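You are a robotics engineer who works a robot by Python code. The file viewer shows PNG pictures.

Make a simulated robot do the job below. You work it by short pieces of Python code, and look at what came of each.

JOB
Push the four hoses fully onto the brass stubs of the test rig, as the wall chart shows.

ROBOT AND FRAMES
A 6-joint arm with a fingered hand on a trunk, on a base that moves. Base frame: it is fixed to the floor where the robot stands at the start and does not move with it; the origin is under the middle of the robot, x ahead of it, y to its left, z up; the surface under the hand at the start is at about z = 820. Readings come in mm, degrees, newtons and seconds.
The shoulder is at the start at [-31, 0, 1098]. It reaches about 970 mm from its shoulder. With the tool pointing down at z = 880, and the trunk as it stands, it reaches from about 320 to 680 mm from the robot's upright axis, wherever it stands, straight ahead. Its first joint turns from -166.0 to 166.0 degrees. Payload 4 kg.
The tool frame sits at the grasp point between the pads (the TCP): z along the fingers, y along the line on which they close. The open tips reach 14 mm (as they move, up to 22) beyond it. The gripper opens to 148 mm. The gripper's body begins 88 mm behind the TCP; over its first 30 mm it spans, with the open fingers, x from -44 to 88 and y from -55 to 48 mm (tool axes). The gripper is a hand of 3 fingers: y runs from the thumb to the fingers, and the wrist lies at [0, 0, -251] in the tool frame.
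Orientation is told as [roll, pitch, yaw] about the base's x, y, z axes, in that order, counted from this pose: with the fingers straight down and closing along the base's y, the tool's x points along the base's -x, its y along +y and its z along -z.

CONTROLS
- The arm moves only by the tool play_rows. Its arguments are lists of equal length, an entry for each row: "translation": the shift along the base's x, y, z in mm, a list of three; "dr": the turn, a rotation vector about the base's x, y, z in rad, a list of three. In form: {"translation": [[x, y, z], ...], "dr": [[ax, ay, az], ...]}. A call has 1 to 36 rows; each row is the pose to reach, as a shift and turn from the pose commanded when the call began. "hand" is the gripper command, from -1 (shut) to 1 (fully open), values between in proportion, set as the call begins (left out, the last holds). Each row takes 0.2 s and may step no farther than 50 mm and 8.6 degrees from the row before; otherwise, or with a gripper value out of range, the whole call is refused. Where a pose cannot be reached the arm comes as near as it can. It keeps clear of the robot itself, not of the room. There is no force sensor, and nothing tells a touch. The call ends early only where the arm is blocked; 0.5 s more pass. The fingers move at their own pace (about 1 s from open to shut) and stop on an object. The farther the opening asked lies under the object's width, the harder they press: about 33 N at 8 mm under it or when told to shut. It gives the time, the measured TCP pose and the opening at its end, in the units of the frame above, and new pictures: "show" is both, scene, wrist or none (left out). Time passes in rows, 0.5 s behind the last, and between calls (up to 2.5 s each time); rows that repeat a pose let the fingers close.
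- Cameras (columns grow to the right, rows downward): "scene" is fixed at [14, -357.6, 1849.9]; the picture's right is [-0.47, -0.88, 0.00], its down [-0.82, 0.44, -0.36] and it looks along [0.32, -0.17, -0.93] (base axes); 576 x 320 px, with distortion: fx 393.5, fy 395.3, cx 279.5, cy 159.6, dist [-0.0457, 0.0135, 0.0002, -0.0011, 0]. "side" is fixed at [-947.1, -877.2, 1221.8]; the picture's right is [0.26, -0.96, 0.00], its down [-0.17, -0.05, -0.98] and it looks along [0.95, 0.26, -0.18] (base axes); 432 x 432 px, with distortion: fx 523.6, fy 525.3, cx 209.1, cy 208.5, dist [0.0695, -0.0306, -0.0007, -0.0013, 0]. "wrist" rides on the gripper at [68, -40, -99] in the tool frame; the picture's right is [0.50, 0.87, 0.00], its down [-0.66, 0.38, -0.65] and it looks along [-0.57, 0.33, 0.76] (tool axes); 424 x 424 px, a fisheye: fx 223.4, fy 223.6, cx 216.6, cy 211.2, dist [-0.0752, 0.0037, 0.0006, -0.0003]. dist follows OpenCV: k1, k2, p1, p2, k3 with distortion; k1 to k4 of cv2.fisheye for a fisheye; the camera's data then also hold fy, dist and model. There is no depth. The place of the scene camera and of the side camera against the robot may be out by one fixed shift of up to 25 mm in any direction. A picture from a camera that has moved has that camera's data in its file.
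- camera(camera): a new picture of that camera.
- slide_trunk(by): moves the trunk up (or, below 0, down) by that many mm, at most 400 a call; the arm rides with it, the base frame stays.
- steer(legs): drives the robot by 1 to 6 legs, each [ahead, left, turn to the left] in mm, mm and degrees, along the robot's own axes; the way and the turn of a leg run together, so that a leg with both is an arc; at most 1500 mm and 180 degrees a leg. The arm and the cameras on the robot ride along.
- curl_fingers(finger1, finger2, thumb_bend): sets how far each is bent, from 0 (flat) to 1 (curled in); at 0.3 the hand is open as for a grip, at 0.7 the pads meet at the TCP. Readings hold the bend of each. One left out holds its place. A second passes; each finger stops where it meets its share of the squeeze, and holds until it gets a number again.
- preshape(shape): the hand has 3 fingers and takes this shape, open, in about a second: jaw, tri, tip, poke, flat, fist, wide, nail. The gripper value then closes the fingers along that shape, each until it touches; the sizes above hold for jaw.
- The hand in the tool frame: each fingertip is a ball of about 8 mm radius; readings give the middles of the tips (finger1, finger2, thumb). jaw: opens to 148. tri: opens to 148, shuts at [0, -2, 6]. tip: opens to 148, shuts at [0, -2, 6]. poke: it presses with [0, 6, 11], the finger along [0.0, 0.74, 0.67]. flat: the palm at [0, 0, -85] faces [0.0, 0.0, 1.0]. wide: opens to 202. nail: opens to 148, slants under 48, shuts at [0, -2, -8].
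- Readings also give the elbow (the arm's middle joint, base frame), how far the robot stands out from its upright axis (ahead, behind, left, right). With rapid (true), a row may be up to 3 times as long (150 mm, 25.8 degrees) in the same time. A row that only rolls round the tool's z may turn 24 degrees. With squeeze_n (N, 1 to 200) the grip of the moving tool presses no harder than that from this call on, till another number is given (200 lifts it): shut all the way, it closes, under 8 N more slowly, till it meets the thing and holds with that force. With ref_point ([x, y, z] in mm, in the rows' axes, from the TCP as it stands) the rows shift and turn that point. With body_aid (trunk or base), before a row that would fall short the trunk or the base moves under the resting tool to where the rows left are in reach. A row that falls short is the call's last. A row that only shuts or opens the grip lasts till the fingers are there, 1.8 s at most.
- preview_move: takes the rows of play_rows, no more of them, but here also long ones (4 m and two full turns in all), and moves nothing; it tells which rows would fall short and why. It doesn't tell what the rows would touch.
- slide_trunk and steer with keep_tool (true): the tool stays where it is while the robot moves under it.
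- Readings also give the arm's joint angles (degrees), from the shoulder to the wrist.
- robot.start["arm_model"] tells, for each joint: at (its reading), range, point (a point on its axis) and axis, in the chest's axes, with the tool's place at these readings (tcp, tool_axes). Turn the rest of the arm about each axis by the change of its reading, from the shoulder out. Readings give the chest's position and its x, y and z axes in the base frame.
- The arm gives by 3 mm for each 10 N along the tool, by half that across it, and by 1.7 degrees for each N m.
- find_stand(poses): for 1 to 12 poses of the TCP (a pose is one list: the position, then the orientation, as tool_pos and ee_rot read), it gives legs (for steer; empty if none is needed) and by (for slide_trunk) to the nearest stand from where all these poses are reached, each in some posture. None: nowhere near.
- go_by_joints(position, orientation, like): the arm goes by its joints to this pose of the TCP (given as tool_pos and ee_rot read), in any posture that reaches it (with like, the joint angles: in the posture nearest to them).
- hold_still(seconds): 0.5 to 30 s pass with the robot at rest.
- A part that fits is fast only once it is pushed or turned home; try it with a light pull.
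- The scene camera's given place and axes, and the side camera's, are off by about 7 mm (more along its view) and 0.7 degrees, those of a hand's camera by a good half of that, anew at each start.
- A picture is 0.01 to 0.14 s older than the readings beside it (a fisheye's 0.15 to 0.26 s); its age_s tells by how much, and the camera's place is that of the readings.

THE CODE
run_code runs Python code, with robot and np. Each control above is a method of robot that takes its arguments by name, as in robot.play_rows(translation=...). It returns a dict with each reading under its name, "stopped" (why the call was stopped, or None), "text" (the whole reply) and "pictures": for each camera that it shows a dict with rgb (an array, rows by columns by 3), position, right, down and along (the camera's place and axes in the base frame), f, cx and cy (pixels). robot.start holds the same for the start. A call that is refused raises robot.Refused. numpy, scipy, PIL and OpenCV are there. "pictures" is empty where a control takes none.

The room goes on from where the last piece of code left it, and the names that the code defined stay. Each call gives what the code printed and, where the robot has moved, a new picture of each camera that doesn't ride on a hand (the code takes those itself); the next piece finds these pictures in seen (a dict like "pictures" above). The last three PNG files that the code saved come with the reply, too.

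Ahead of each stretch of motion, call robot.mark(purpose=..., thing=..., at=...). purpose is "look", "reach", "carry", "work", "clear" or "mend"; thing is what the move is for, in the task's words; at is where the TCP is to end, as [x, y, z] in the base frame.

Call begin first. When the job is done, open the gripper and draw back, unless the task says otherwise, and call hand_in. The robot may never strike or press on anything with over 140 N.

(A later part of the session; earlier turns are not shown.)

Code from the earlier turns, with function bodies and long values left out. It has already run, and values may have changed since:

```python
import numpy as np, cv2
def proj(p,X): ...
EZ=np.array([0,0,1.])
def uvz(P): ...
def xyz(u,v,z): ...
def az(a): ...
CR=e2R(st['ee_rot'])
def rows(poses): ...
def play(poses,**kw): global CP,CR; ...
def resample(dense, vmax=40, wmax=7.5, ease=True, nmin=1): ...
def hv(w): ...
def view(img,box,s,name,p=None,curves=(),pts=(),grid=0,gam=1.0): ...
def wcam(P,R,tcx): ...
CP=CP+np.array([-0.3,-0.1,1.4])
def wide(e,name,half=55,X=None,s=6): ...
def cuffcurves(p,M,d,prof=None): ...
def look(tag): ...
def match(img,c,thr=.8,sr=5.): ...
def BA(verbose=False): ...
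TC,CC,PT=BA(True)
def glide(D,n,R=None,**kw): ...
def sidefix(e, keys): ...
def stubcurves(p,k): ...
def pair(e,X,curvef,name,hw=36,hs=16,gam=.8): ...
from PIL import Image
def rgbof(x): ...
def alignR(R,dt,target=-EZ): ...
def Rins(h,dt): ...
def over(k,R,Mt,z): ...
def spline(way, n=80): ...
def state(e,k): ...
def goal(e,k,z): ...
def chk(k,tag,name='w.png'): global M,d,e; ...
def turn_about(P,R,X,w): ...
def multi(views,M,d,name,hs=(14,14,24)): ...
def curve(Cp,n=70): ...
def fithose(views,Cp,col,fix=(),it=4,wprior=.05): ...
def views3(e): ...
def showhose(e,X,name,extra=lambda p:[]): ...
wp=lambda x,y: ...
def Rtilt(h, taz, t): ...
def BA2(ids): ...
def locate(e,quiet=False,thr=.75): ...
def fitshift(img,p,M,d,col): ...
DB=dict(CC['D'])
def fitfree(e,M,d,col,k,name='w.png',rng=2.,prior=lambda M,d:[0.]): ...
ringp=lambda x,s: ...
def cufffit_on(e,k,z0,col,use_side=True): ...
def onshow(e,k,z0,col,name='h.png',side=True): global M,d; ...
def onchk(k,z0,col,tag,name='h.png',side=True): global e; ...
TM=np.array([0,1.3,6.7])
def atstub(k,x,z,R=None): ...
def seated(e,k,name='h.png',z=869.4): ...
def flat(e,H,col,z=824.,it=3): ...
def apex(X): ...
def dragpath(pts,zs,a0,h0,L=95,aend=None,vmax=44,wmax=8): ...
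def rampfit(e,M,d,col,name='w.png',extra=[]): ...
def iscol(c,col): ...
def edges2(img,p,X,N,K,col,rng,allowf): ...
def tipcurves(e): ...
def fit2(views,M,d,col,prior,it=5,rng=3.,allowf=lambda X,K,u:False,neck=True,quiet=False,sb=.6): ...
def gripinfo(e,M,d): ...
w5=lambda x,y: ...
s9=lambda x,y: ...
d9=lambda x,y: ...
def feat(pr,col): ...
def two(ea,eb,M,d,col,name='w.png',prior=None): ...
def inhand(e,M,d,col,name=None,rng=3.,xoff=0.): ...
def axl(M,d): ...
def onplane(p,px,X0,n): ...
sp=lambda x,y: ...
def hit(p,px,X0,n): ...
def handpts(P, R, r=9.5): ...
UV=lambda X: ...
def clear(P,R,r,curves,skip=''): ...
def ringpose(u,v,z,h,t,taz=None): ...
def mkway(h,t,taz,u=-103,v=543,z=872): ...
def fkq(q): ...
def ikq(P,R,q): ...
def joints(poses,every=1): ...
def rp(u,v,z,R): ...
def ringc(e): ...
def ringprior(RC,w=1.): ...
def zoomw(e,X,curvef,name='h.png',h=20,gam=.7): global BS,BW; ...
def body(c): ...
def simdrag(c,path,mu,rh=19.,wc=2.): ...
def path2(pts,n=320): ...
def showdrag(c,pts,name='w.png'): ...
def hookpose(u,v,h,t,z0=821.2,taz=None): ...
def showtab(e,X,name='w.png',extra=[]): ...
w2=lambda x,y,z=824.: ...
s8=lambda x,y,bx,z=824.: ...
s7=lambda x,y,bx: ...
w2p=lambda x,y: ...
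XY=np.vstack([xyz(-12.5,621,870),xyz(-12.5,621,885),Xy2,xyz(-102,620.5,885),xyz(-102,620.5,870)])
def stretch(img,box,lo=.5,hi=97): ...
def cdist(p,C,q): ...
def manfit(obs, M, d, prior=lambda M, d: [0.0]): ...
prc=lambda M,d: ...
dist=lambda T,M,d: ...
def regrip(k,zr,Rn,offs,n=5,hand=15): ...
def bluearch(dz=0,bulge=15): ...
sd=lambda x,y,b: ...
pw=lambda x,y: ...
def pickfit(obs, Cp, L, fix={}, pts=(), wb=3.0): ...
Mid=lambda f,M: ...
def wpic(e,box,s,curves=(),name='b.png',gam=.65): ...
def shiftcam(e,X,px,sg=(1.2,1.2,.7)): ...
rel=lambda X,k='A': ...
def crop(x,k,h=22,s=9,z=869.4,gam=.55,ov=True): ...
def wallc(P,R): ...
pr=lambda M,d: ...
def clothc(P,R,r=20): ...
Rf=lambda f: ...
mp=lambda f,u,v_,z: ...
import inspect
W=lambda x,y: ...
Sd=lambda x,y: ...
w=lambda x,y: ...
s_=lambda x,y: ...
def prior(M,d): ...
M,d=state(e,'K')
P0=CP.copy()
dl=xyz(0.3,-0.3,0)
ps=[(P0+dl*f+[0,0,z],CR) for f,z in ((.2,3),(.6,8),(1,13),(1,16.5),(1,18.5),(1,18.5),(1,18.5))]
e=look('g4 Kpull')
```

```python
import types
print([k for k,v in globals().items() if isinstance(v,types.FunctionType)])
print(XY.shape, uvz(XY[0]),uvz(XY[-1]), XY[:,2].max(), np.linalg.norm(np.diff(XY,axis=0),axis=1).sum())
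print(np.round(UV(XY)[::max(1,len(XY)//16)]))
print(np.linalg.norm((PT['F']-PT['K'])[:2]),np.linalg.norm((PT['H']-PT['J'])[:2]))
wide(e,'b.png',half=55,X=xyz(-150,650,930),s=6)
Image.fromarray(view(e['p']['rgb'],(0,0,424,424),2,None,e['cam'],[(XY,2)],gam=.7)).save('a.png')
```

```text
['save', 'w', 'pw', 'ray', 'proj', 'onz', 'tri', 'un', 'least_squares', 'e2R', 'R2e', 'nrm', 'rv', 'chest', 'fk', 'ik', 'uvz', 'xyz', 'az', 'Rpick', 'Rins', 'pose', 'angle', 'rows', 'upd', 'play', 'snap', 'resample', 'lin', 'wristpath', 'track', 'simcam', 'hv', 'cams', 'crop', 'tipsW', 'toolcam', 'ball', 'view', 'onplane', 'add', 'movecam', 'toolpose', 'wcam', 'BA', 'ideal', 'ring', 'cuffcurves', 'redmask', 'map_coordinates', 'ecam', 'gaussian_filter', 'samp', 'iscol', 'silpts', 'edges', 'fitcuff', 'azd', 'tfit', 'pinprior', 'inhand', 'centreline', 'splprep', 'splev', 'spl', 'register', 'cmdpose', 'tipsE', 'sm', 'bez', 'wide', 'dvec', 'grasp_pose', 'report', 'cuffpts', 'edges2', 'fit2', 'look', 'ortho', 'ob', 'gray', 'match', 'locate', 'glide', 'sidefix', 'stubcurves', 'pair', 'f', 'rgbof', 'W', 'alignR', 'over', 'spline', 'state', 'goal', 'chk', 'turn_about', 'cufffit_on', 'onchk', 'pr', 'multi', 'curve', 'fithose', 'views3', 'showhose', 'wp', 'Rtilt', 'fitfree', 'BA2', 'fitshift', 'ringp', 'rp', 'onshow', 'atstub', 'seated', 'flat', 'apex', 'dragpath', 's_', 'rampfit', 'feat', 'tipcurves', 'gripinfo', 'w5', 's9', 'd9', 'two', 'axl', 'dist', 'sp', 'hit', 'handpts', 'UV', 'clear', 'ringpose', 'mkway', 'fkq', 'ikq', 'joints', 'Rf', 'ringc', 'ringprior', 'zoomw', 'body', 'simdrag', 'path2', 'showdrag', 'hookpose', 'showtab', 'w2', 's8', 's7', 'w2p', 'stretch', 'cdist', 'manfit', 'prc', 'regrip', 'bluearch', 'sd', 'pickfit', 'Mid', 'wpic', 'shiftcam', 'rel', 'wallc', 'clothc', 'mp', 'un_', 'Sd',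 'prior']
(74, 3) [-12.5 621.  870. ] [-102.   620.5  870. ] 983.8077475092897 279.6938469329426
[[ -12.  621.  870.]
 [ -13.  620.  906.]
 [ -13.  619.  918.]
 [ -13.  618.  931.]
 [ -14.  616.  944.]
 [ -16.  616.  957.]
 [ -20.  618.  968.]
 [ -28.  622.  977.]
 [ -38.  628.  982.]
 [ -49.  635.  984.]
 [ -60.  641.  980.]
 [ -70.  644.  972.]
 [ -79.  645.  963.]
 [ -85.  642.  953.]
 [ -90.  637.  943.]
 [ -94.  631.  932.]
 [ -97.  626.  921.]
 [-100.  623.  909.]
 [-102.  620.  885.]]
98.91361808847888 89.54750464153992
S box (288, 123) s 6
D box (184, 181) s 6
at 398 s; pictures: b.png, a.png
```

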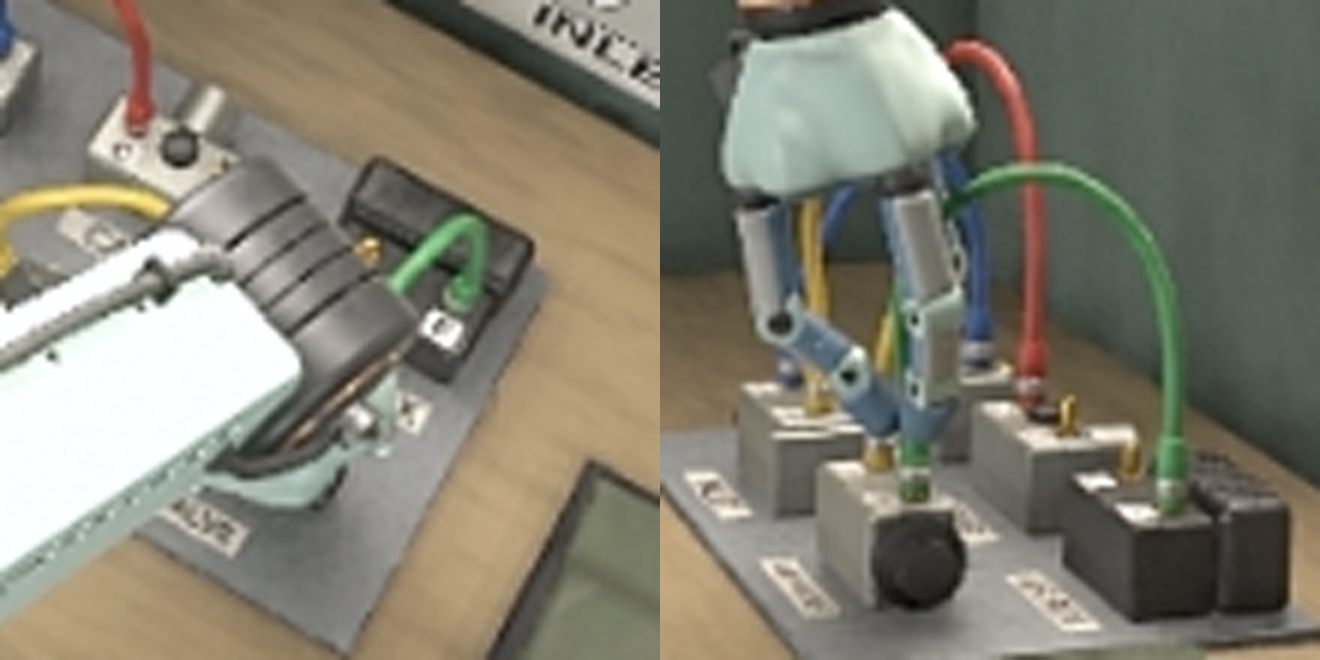

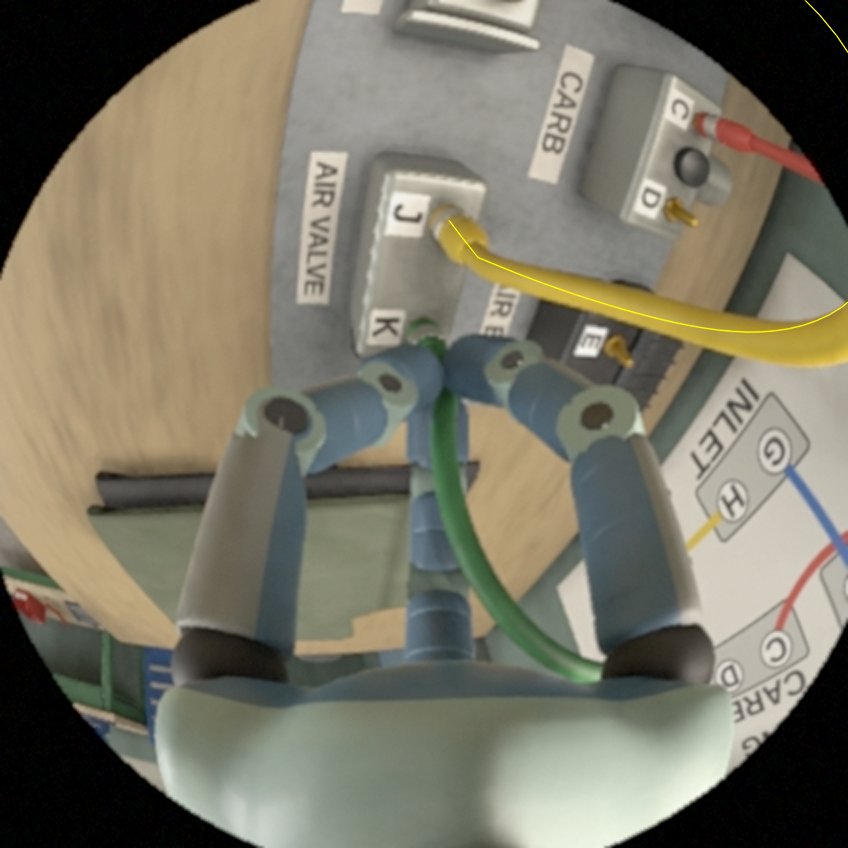

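```python
K_=uvz(PT['K']); F_=uvz(PT['F'])
def gp(f,z,side=0): 
    p=K_+(F_-K_)*f; return xyz(p[0]+side,p[1],z)
Cp=[gp(0,872),gp(0,897),gp(.0,925),gp(.1,955),gp(.3,975),gp(.55,978),gp(.8,963),gp(.97,930),gp(1,897),gp(1,872)]
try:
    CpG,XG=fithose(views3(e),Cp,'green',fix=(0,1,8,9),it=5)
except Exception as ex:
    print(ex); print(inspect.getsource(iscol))
print(np.round(UV(CpG)))
showhose(e,XG,'a.png')
```

```text
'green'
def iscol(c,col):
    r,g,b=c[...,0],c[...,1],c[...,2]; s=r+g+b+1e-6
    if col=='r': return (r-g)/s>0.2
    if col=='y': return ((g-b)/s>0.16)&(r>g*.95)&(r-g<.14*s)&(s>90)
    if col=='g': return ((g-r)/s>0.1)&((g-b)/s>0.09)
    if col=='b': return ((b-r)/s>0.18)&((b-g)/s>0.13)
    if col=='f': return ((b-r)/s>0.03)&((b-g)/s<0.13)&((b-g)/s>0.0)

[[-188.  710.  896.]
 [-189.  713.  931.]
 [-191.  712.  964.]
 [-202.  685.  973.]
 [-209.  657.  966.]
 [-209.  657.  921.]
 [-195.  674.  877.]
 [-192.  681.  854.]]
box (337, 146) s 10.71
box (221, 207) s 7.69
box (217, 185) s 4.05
at 398 s; pictures: a.png
```

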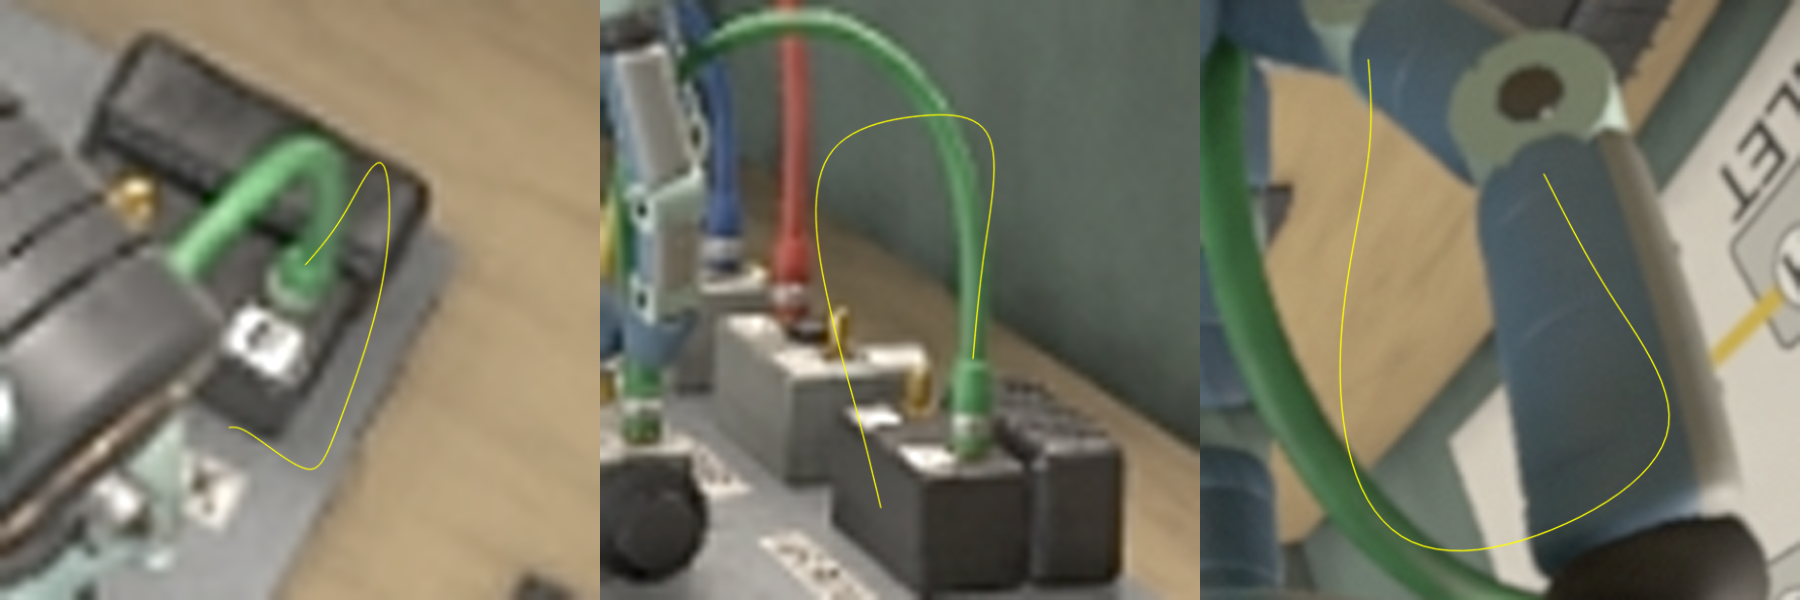

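```python
Cp=[gp(0,872),gp(0,897),gp(.0,930),gp(.1,968),gp(.3,993),gp(.55,998),gp(.8,978),gp(.97,935),gp(1,897),gp(1,872)]
CpG,XG=fithose(views3(e),Cp,'g',fix=(0,1,8,9),it=6)
print(np.round(UV(CpG)))
showhose(e,XG,'a.png')
```

```text
hose fit [15, 39, 1] rms 0.16 length 305
[[-146.  621.  872.]
 [-146.  621.  897.]
 [-148.  616.  929.]
 [-156.  622.  978.]
 [-162.  648.  994.]
 [-167.  674.  993.]
 [-173.  697.  976.]
 [-182.  711.  934.]
 [-188.  710.  897.]
 [-188.  710.  872.]]
box (319, 147) s 10.00
box (206, 196) s 7.50
box (177, 154) s 3.06
at 398 s; pictures: a.png
```

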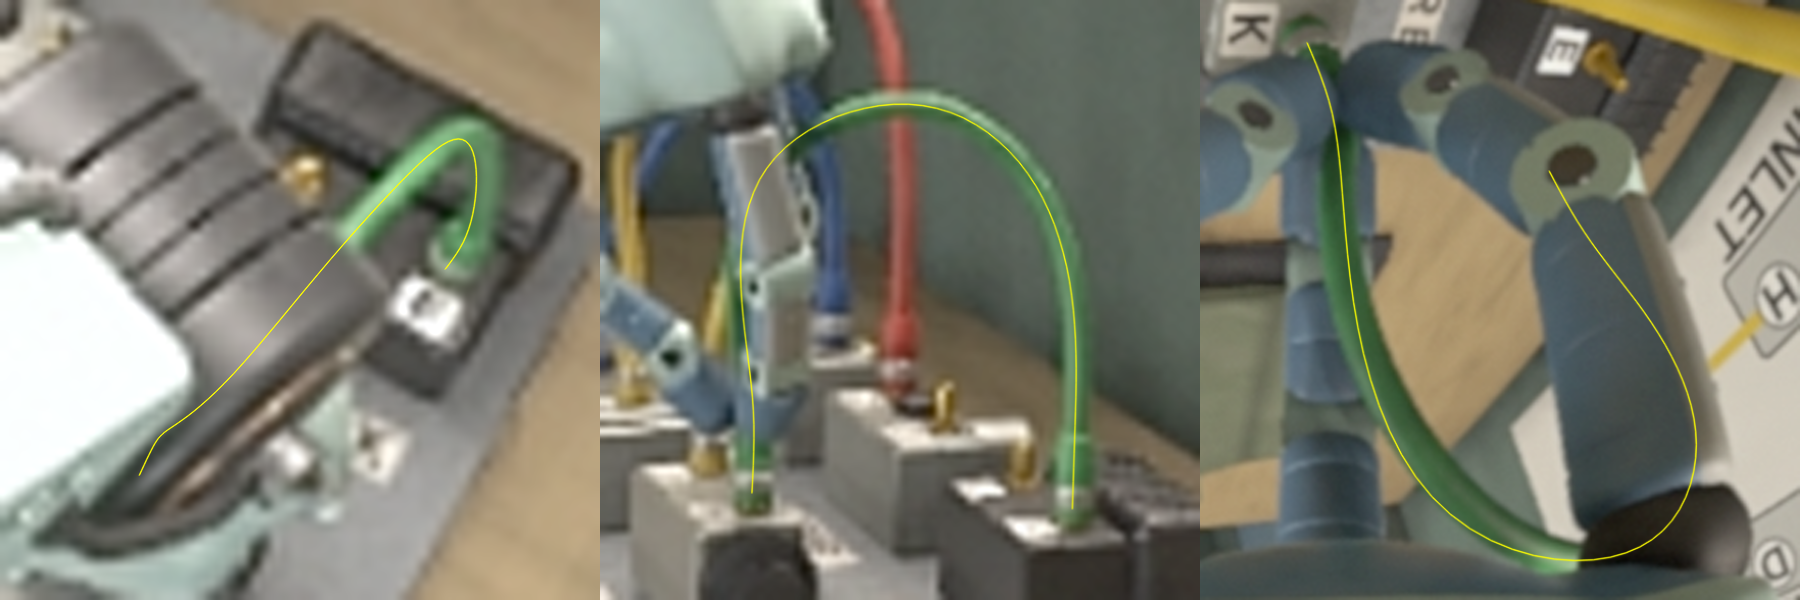

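```python
c0=uvz(CP+CR@TM)+[0.9,-0.6,-0.5]; print(c0)
def exitpath(a,dh,dt_,dz,L=75,n=16):
    out=[]
    for s in np.linspace(0,1,n):
        p=c0+uvz(az(a))*L*s+[0,0,dz*s]
        out.append(ringpose(*p,102+dh*min(1,s*2),13+dt_*s,110+dh*min(1,s*2)))
    return out
for w_ in (28,34):
  r_=(w_+16)/2
  for a in (102,110,118,126):
    for dh in (0,10,20):
      for dt_ in (0,8):
        cl=[clear(P,R,r_,{'G':XG,'Y':XY},skip='K') for P,R in exitpath(a,dh,dt_,6)]
        print(w_,a,dh,dt_,{k:min(c[k] for c in cl) for k in('G','Y','rig')})
```

```text
[-146.1  619.7  902.5]
28 102 0 0 {'G': (7, 'f20'), 'Y': (5, 'f11'), 'rig': (22, 'th0', 'tK')}
28 102 0 8 {'G': (7, 'f20'), 'Y': (6, 'f11'), 'rig': (22, 'th0', 'tK')}
28 102 10 0 {'G': (7, 'f20'), 'Y': (4, 'f11'), 'rig': (22, 'th0', 'tK')}
28 102 10 8 {'G': (7, 'f20'), 'Y': (5, 'f11'), 'rig': (22, 'th0', 'tK')}
28 102 20 0 {'G': (6, 'f20'), 'Y': (4, 'f11'), 'rig': (22, 'th0', 'tK')}
28 102 20 8 {'G': (6, 'f20'), 'Y': (4, 'f11'), 'rig': (22, 'th0', 'tK')}
28 110 0 0 {'G': (6, 'f10'), 'Y': (8, 'f11'), 'rig': (22, 'th0', 'tK')}
28 110 0 8 {'G': (6, 'f10'), 'Y': (8, 'f11'), 'rig': (22, 'th0', 'tK')}
28 110 10 0 {'G': (7, 'f10'), 'Y': (7, 'f11'), 'rig': (22, 'th0', 'tK')}
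28 110 10 8 {'G': (7, 'f10'), 'Y': (7, 'f11'), 'rig': (22, 'th0', 'tK')}
28 110 20 0 {'G': (7, 'f10'), 'Y': (6, 'f11'), 'rig': (22, 'th0', 'tK')}
28 110 20 8 {'G': (7, 'f10'), 'Y': (6, 'f11'), 'rig': (22, 'th0', 'tK')}
28 118 0 0 {'G': (4, 'f10'), 'Y': (10, 'f11'), 'rig': (22, 'th0', 'tK')}
28 118 0 8 {'G': (4, 'f10'), 'Y': (10, 'f11'), 'rig': (22, 'th0', 'tK')}
28 118 10 0 {'G': (5, 'f10'), 'Y': (9, 'f11'), 'rig': (22, 'th0', 'tK')}
28 118 10 8 {'G': (5, 'f10'), 'Y': (9, 'f11'), 'rig': (22, 'th0', 'tK')}
28 118 20 0 {'G': (6, 'f10'), 'Y': (8, 'f11'), 'rig': (22, 'th0', 'tK')}
28 118 20 8 {'G': (6, 'f10'), 'Y': (8, 'f11'), 'rig': (22, 'th0', 'tK')}
28 126 0 0 {'G': (2, 'f10'), 'Y': (12, 'f11'), 'rig': (22, 'th0', 'tK')}
28 126 0 8 {'G': (2, 'f10'), 'Y': (12, 'f11'), 'rig': (22, 'th0', 'tK')}
28 126 10 0 {'G': (3, 'f10'), 'Y': (11, 'f11'), 'rig': (22, 'th0', 'tK')}
28 126 10 8 {'G': (3, 'f10'), 'Y': (11, 'f11'), 'rig': (22, 'th0', 'tK')}
28 126 20 0 {'G': (4, 'f10'), 'Y': (10, 'f11'), 'rig': (22, 'th0', 'tK')}
28 126 20 8 {'G': (4, 'f10'), 'Y': (10, 'f11'), 'rig': (22, 'th0', 'tK')}
34 102 0 0 {'G': (7, 'palm'), 'Y': (4, 'f11'), 'rig': (22, 'th0', 'valve')}
34 102 0 8 {'G': (7, 'palm'), 'Y': (4, 'f11'), 'rig': (22, 'th0', 'valve')}
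34 102 10 0 {'G': (7, 'palm'), 'Y': (2, 'f11'), 'rig': (22, 'f10', 'J')}
34 102 10 8 {'G': (7, 'palm'), 'Y': (3, 'f11'), 'rig': (22, 'th0', 'valve')}
34 102 20 0 {'G': (7, 'palm'), 'Y': (2, 'f11'), 'rig': (22, 'f10', 'J')}
34 102 20 8 {'G': (7, 'palm'), 'Y': (2, 'f11'), 'rig': (22, 'f10', 'J')}
34 110 0 0 {'G': (7, 'palm'), 'Y': (6, 'f11'), 'rig': (22, 'th0', 'valve')}
34 110 0 8 {'G': (7, 'palm'), 'Y': (6, 'f11'), 'rig': (22, 'th0', 'valve')}
34 110 10 0 {'G': (7, 'palm'), 'Y': (5, 'f11'), 'rig': (22, 'th0', 'valve')}
34 110 10 8 {'G': (7, 'palm'), 'Y': (5, 'f11'), 'rig': (22, 'th0', 'valve')}
34 110 20 0 {'G': (7, 'palm'), 'Y': (4, 'f11'), 'rig': (22, 'th0', 'valve')}
34 110 20 8 {'G': (7, 'palm'), 'Y': (4, 'f11'), 'rig': (22, 'th0', 'valve')}
34 118 0 0 {'G': (6, 'f10'), 'Y': (9, 'f11'), 'rig': (22, 'th0', 'valve')}
34 118 0 8 {'G': (6, 'f10'), 'Y': (9, 'f11'), 'rig': (22, 'th0', 'valve')}
34 118 10 0 {'G': (7, 'f10'), 'Y': (7, 'f11'), 'rig': (22, 'th0', 'valve')}
34 118 10 8 {'G': (7, 'palm'), 'Y': (7, 'f11'), 'rig': (22, 'th0', 'valve')}
34 118 20 0 {'G': (7, 'palm'), 'Y': (6, 'f11'), 'rig': (22, 'th0', 'valve')}
34 118 20 8 {'G': (7, 'palm'), 'Y': (6, 'f11'), 'rig': (22, 'th0', 'valve')}
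34 126 0 0 {'G': (4, 'f10'), 'Y': (11, 'f11'), 'rig': (22, 'th0', 'valve')}
34 126 0 8 {'G': (4, 'f10'), 'Y': (11, 'f11'), 'rig': (22, 'th0', 'valve')}
34 126 10 0 {'G': (5, 'f10'), 'Y': (9, 'f11'), 'rig': (22, 'th0', 'valve')}
34 126 10 8 {'G': (5, 'f10'), 'Y': (9, 'f11'), 'rig': (22, 'th0', 'valve')}
34 126 20 0 {'G': (6, 'f10'), 'Y': (8, 'f11'), 'rig': (22, 'th0', 'valve')}
34 126 20 8 {'G': (6, 'f10'), 'Y': (8, 'f11'), 'rig': (22, 'th0', 'valve')}
at 398 s; pictures: none, as the robot has not moved
```

```python
cc=uvz(CP+CR@TM); a_=uvz(az(112))
way=[(CP,CR),ringpose(*(cc+a_*30+[0,0,1]),103,14,110),ringpose(*(cc+a_*70+[0,0,7]),107,15,112),ringpose(-124,505,935,117,15,114),ringpose(-112,470,975,127,14,116)]
dense=spline(way,100)
ps=resample(dense,vmax=18,wmax=6)
print(len(ps)); print(joints(ps).round(0)[::3])
for P,R in dense[::6]: print(uvz(P+R@TM).round(0), clear(P+xyz(.9,-.6,0),R,23,{'G':XG,'Y':XY},skip='K'))
print(robot.preview_move(translation=rows(ps)[0],dr=rows(ps)[1])['text'][:200])
cf=wcam(*ps[-1],TC)
print({k:proj(cf,PT[k]).round(0).tolist() for k in 'ABCFGHJK'})
```

```text
12
[[ 71.  41.  85.  13.  39.  -1.]
 [ 71.  34.  98.  17.  31.  -9.]
 [ 72.  26. 109.  20.  28. -21.]
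 [ 72.  19. 115.  20.  31. -30.]]
[-147.  620.  903.] {'G': (7, 'palm'), 'Y': (12, 'f11'), 'rig': (23, 'th0', 'tK')}
[-146.  611.  903.] {'G': (7, 'f10'), 'Y': (9, 'f11'), 'rig': (24, 'th0', 'valve')}
[-144.  603.  903.] {'G': (7, 'f10'), 'Y': (8, 'f11'), 'rig': (26, 'f10', 'J')}
[-143.  593.  904.] {'G': (12, 'f10'), 'Y': (9, 'f11'), 'rig': (27, 'f10', 'J')}
[-141.  584.  904.] {'G': (19, 'f10'), 'Y': (15, 'f11'), 'rig': (31, 'f10', 'J')}
[-140.  574.  905.] {'G': (28, 'f10'), 'Y': (23, 'f11'), 'rig': (35, 'f10', 'valve')}
[-138.  563.  907.] {'G': (37, 'f11'), 'Y': (32, 'f11'), 'rig': (40, 'f10', 'valve')}
[-136.  553.  909.] {'G': (46, 'f11'), 'Y': (43, 'f11'), 'rig': (47, 'f10', 'valve')}
[-134.  542.  913.] {'G': (57, 'f11'), 'Y': (54, 'f11'), 'rig': (56, 'f10', 'valve')}
[-132.  532.  917.] {'G': (65, 'f21'), 'Y': (66, 'f11'), 'rig': (67, 'f10', 'valve')}
[-129.  522.  923.] {'G': (73, 'f21'), 'Y': (78, 'f11'), 'rig': (78, 'f10', 'valve')}
[-126.  512.  929.] {'G': (81, 'f21'), 'Y': (90, 'f11'), 'rig': (88, 'th0', 'plate')}
[-124.  503.  936.] {'G': (89, 'f21'), 'Y': (101, 'f10'), 'rig': (95, 'th0', 'plate')}
[-121.  495.  944.] {'G': (96, 'f21'), 'Y': (112, 'f10'), 'rig': (103, 'th0', 'plate')}
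[-118.  488.  953.] {'G': (104, 'f21'), 'Y': (122, 'f11'), 'rig': (112, 'th0', 'plate')}
[-116.  480.  961.] {'G': (111, 'f21'), 'Y': (128, 'f11'), 'rig': (121, 'th0', 'plate')}
[-113.  473.  970.] {'G': (119, 'f21'), 'Y': (135, 'f11'), 'rig': (130, 'th0', 'plate')}
every row is in reach
fingertips at the last pose, as now bent (base frame): [[158.0, -457.0, 974.0], [143.0, -469.0, 975.0], [142.0, -453.0, 973.0]]
{'A': [399.0, 128.0], 'B': [384.0, 144.0], 'C': [358.0, 170.0], 'F': [290.0, 228.0], 'G': [365.0, 112.0], 'H': [345.0, 133.0], 'J': [299.0, 176.0], 'K': [277.0, 197.0]}
at 398 s; pictures: scene, side
```

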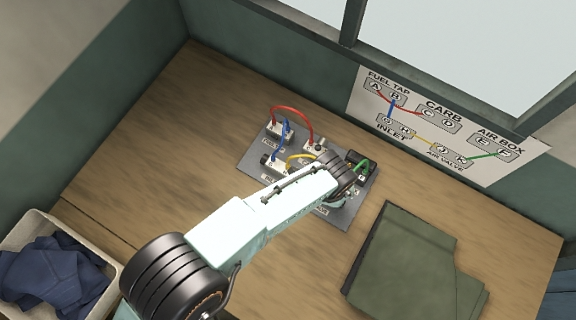

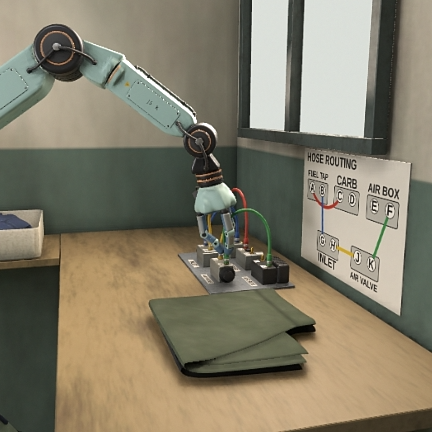

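```python
robot.mark(purpose='clear',thing='green hose on stub K',at=[float(x) for x in ps[-1][0]])
r=play([(CP,CR)],hand=hv(30))
assert r['gripper_width']>25
r=play(ps+[ps[-1]])
e=look('final'); locate(e)
Image.fromarray(view(e['p']['rgb'],(224,60,424,280),5,None,gam=.75)).save('a.png')
wide(e,'b.png',half=70,X=xyz(-70,665,915),s=6)
```

```text
t=399.4 stop=None pos=[ 194.  -603.9  909.5] err=[0.2 0.5 0.3] rot_err=[ 0.1 -0.1  0. ] q=[70.6 42.   0.  82.7 13.1 40.  -0.5] w=30.7 bend=[0.62, 0.62, 0.62] tips=[[19.4, 11.8, 6.5], [-19.9, 12.4, 6.3], [-0.1, -23.1, 5.4]] chest=[-59.4, -0.5, 1102.2]
t=402.3 stop=None pos=[ 146.1 -458.1  980.3] err=[ 0.7 -0.3 -0.9] rot_err=[0.3 0.  0.1] q=[ 72.3  16.2   0.  115.6  19.   33.1 -33. ] w=30.5 bend=[0.62, 0.62, 0.62] tips=[[19.4, 11.8, 6.5], [-19.9, 12.4, 6.3], [-0.1, -23.1, 5.4]] chest=[-59.4, -0.3, 1102.2]
snap 198 final cam in tool [ 67.7 -39.8 -99.6]
locate ['tA', 'tC', 'tD', 'tH', 'l1', 'l4'] shift [0.54, -1.34, 0.76, -0.05, -0.06, -0.02] res 0.31 vs cmd [ 0.3  0.8 -0.3]
S box (246, 89) s 6
D box (164, 165) s 6
at 402 s; pictures: scene, side, a.png, b.png
```

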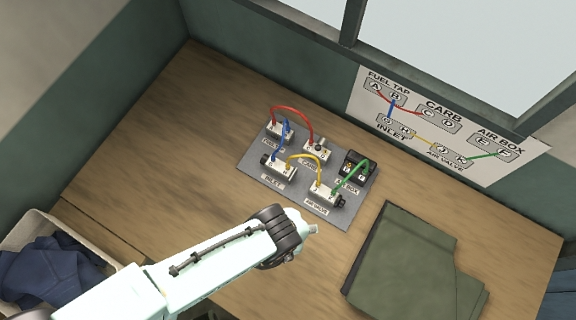

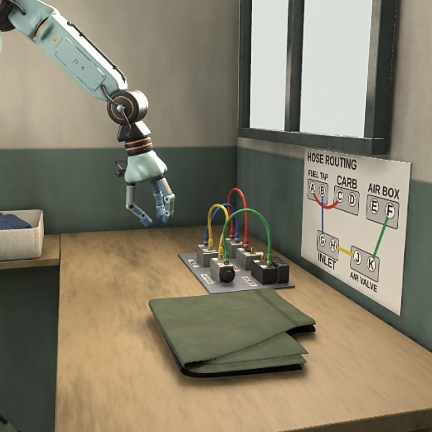

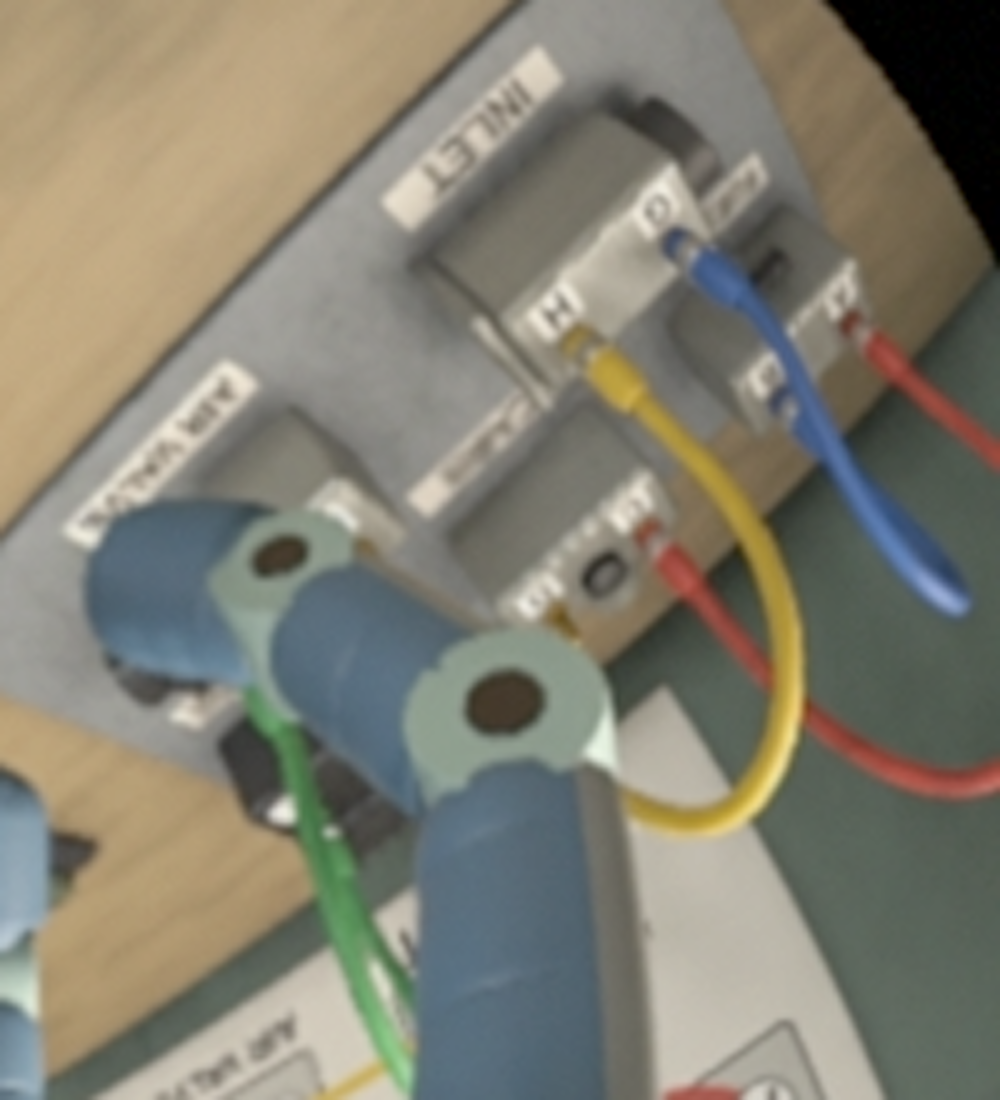

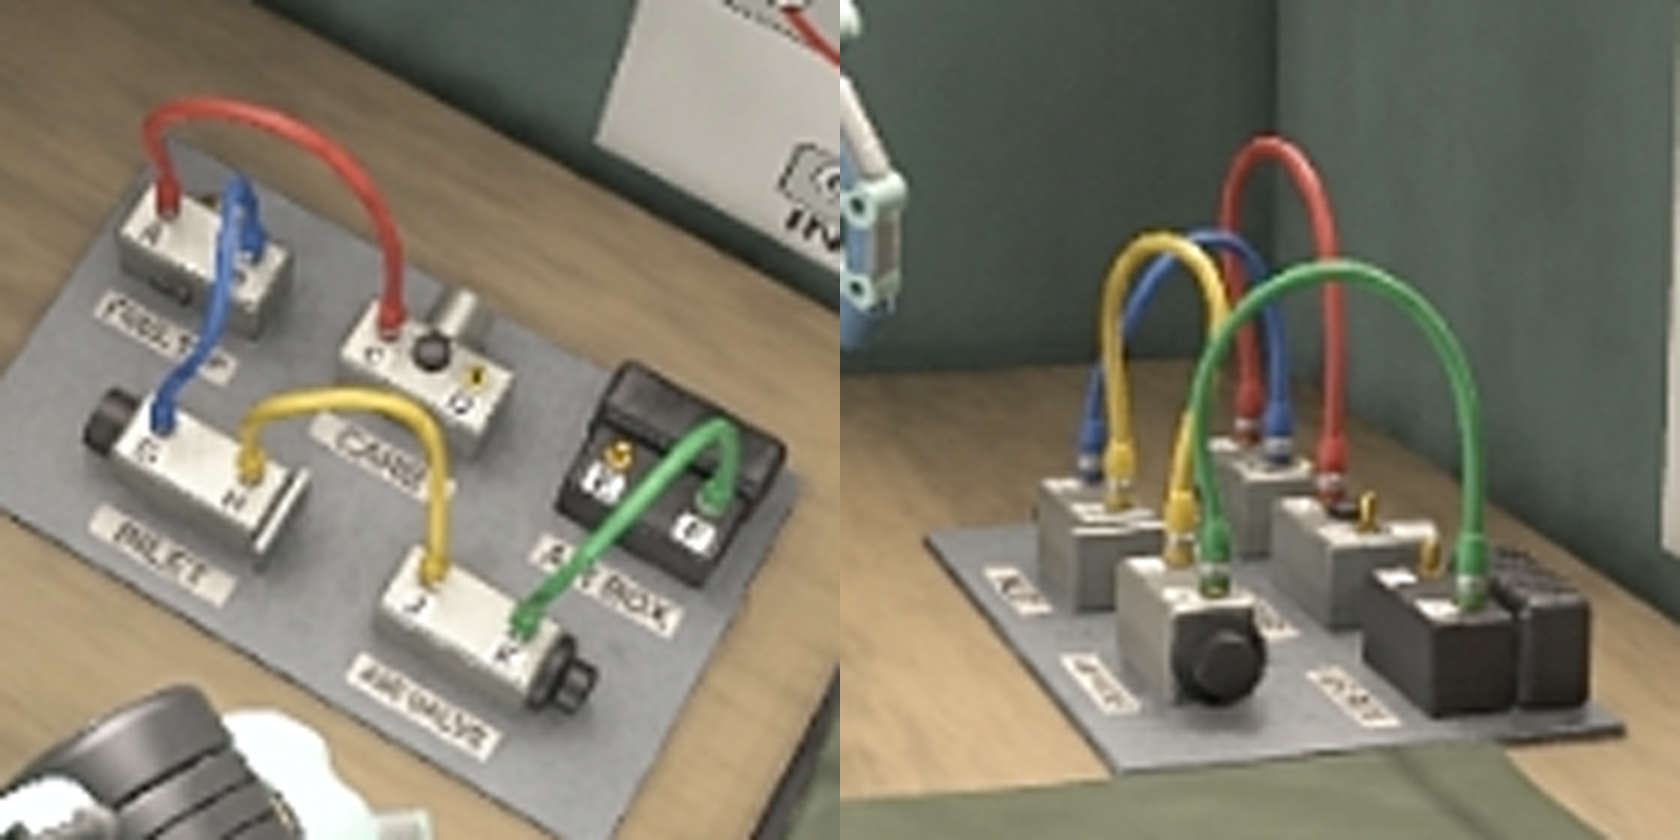

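```python
Ds=np.mean([robot.camera(camera='side')['pictures']['side']['rgb'].astype(float) for i in range(6)],0).astype(np.uint8)
Ws=np.mean([robot.camera(camera='wrist')['pictures']['wrist']['rgb'].astype(float) for i in range(6)],0).astype(np.uint8)
Ss=np.mean([robot.camera(camera='scene')['pictures']['scene']['rgb'].astype(float) for i in range(4)],0).astype(np.uint8)
def tile(img,cam,k,hw,hh,s):
    Ms=PT[k].copy(); Ms[2]=869.4
    u=proj(cam,Ms+[0,0,10]); bx=(int(u[0])-hw,int(u[1])-hh,int(u[0])+hw,int(u[1])+hh)
    a=view(img,bx,s,None,cam,cuffcurves(cam,Ms,-EZ),gam=.75); b=view(img,bx,s,None,gam=.75)
    cv2.putText(a,k,(5,25),0,.9,(255,255,255),2); return np.vstack([a,b])
Image.fromarray(np.hstack([tile(Ds,DB,k,6,12,18) for k in 'ACBGHJFK'])).save('a.png')
Image.fromarray(np.hstack([tile(Ws,e['cam'],k,14,14,12) for k in 'ACBGH'])).save('b.png')
st=robot.start['pictures']['scene']['rgb']
Image.fromarray(np.vstack([view(st,(220,50,560,320),3,None),view(Ss,(220,50,560,320),3,None)])).save('c.png')
```

```text
at 402 s; pictures: a.png, b.png, c.png
```

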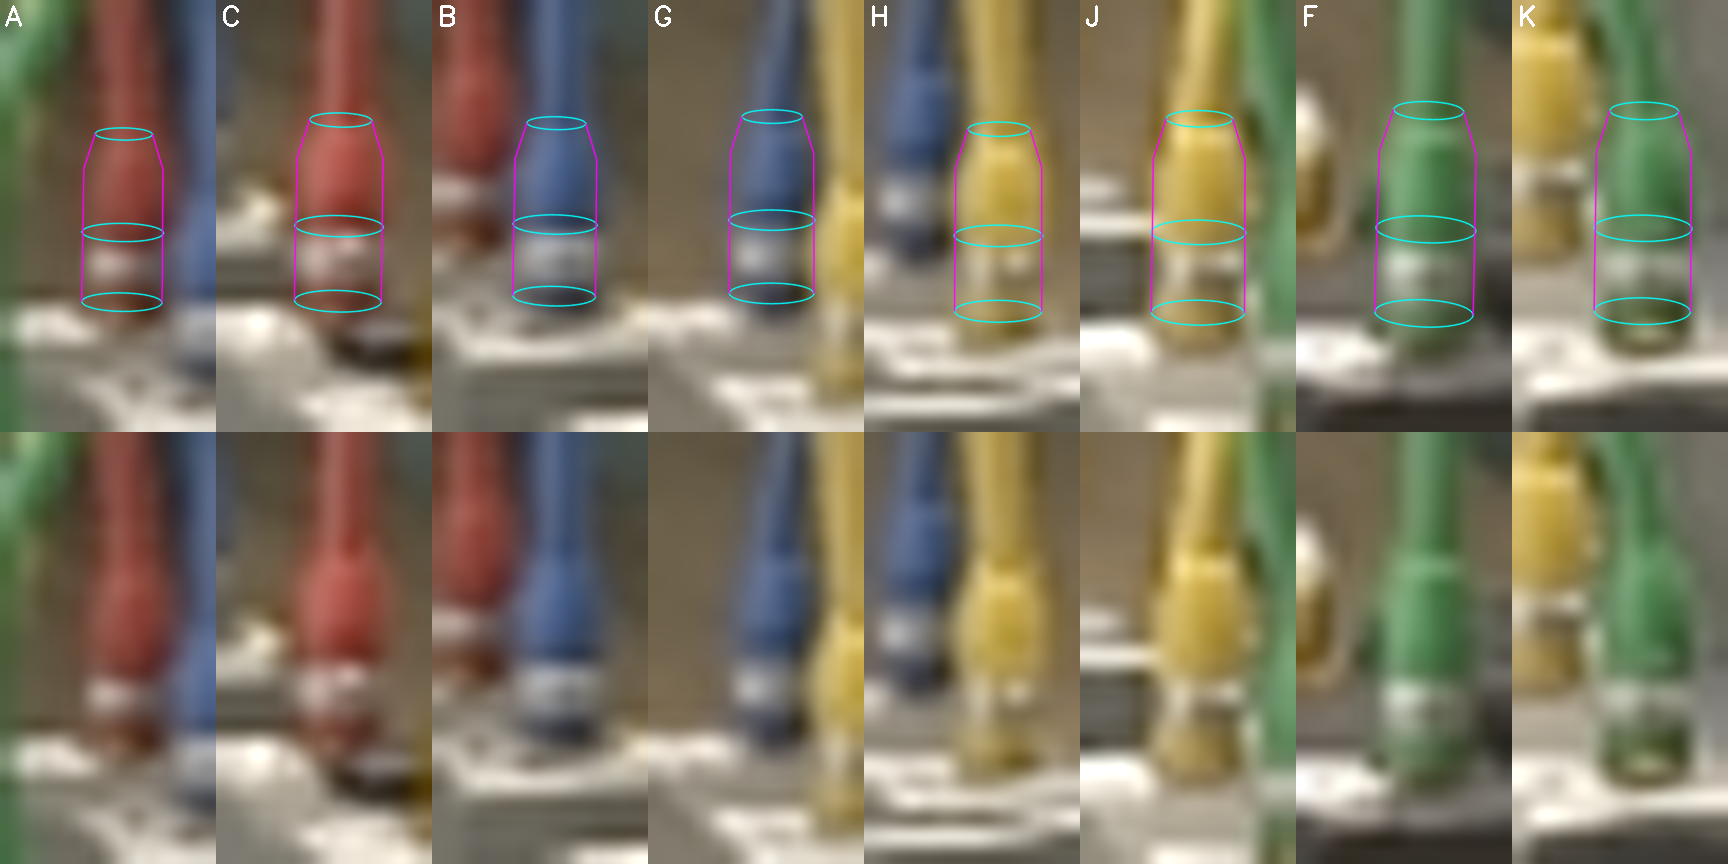

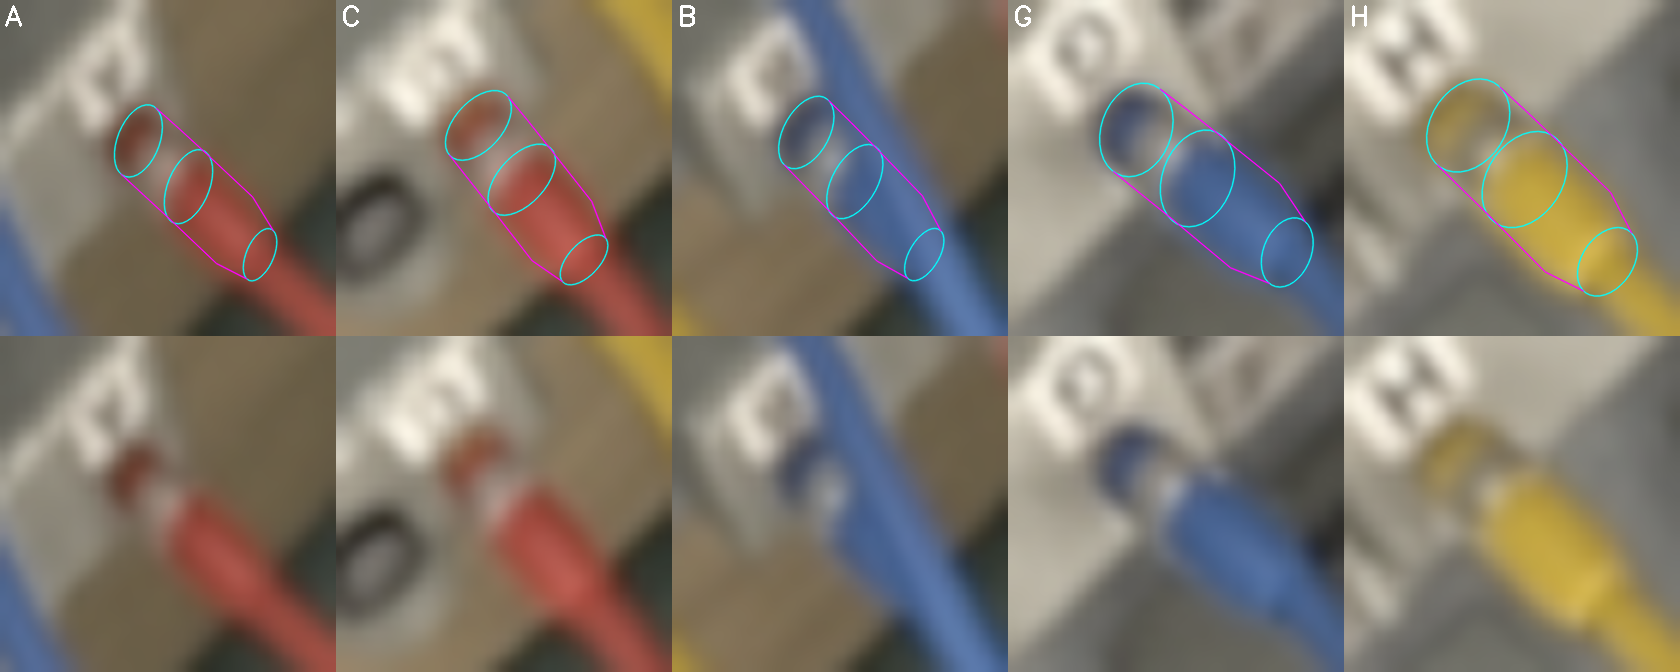

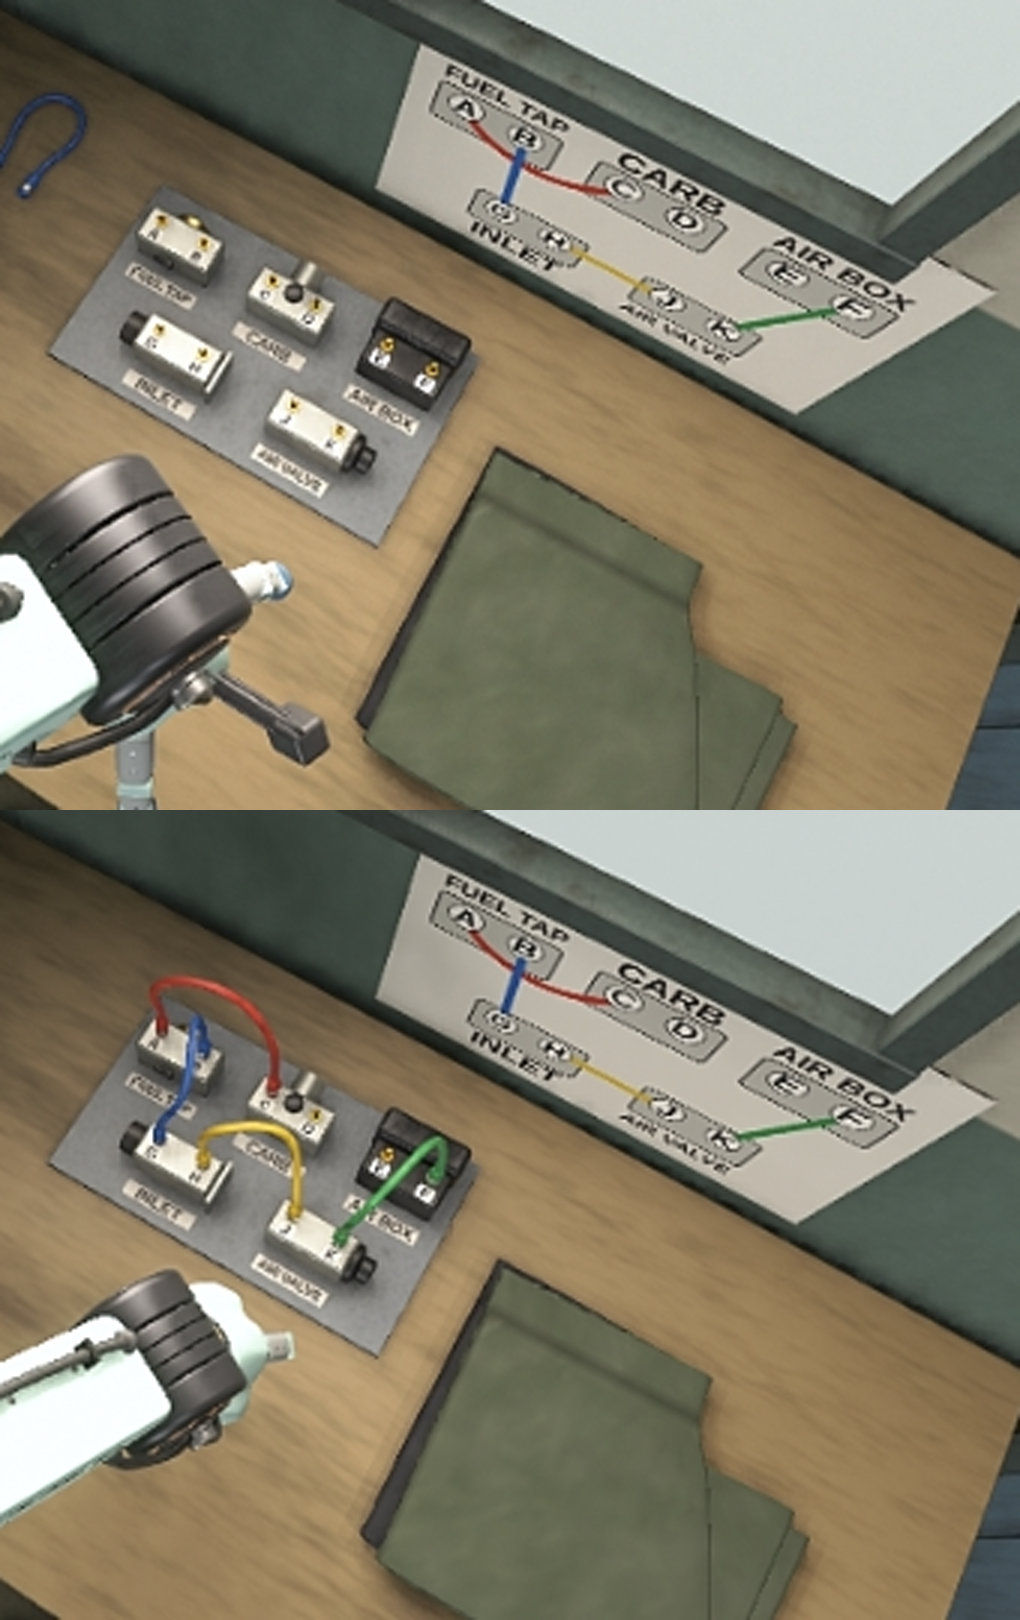

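Request:
hand_in()

```text
Handed in.
```

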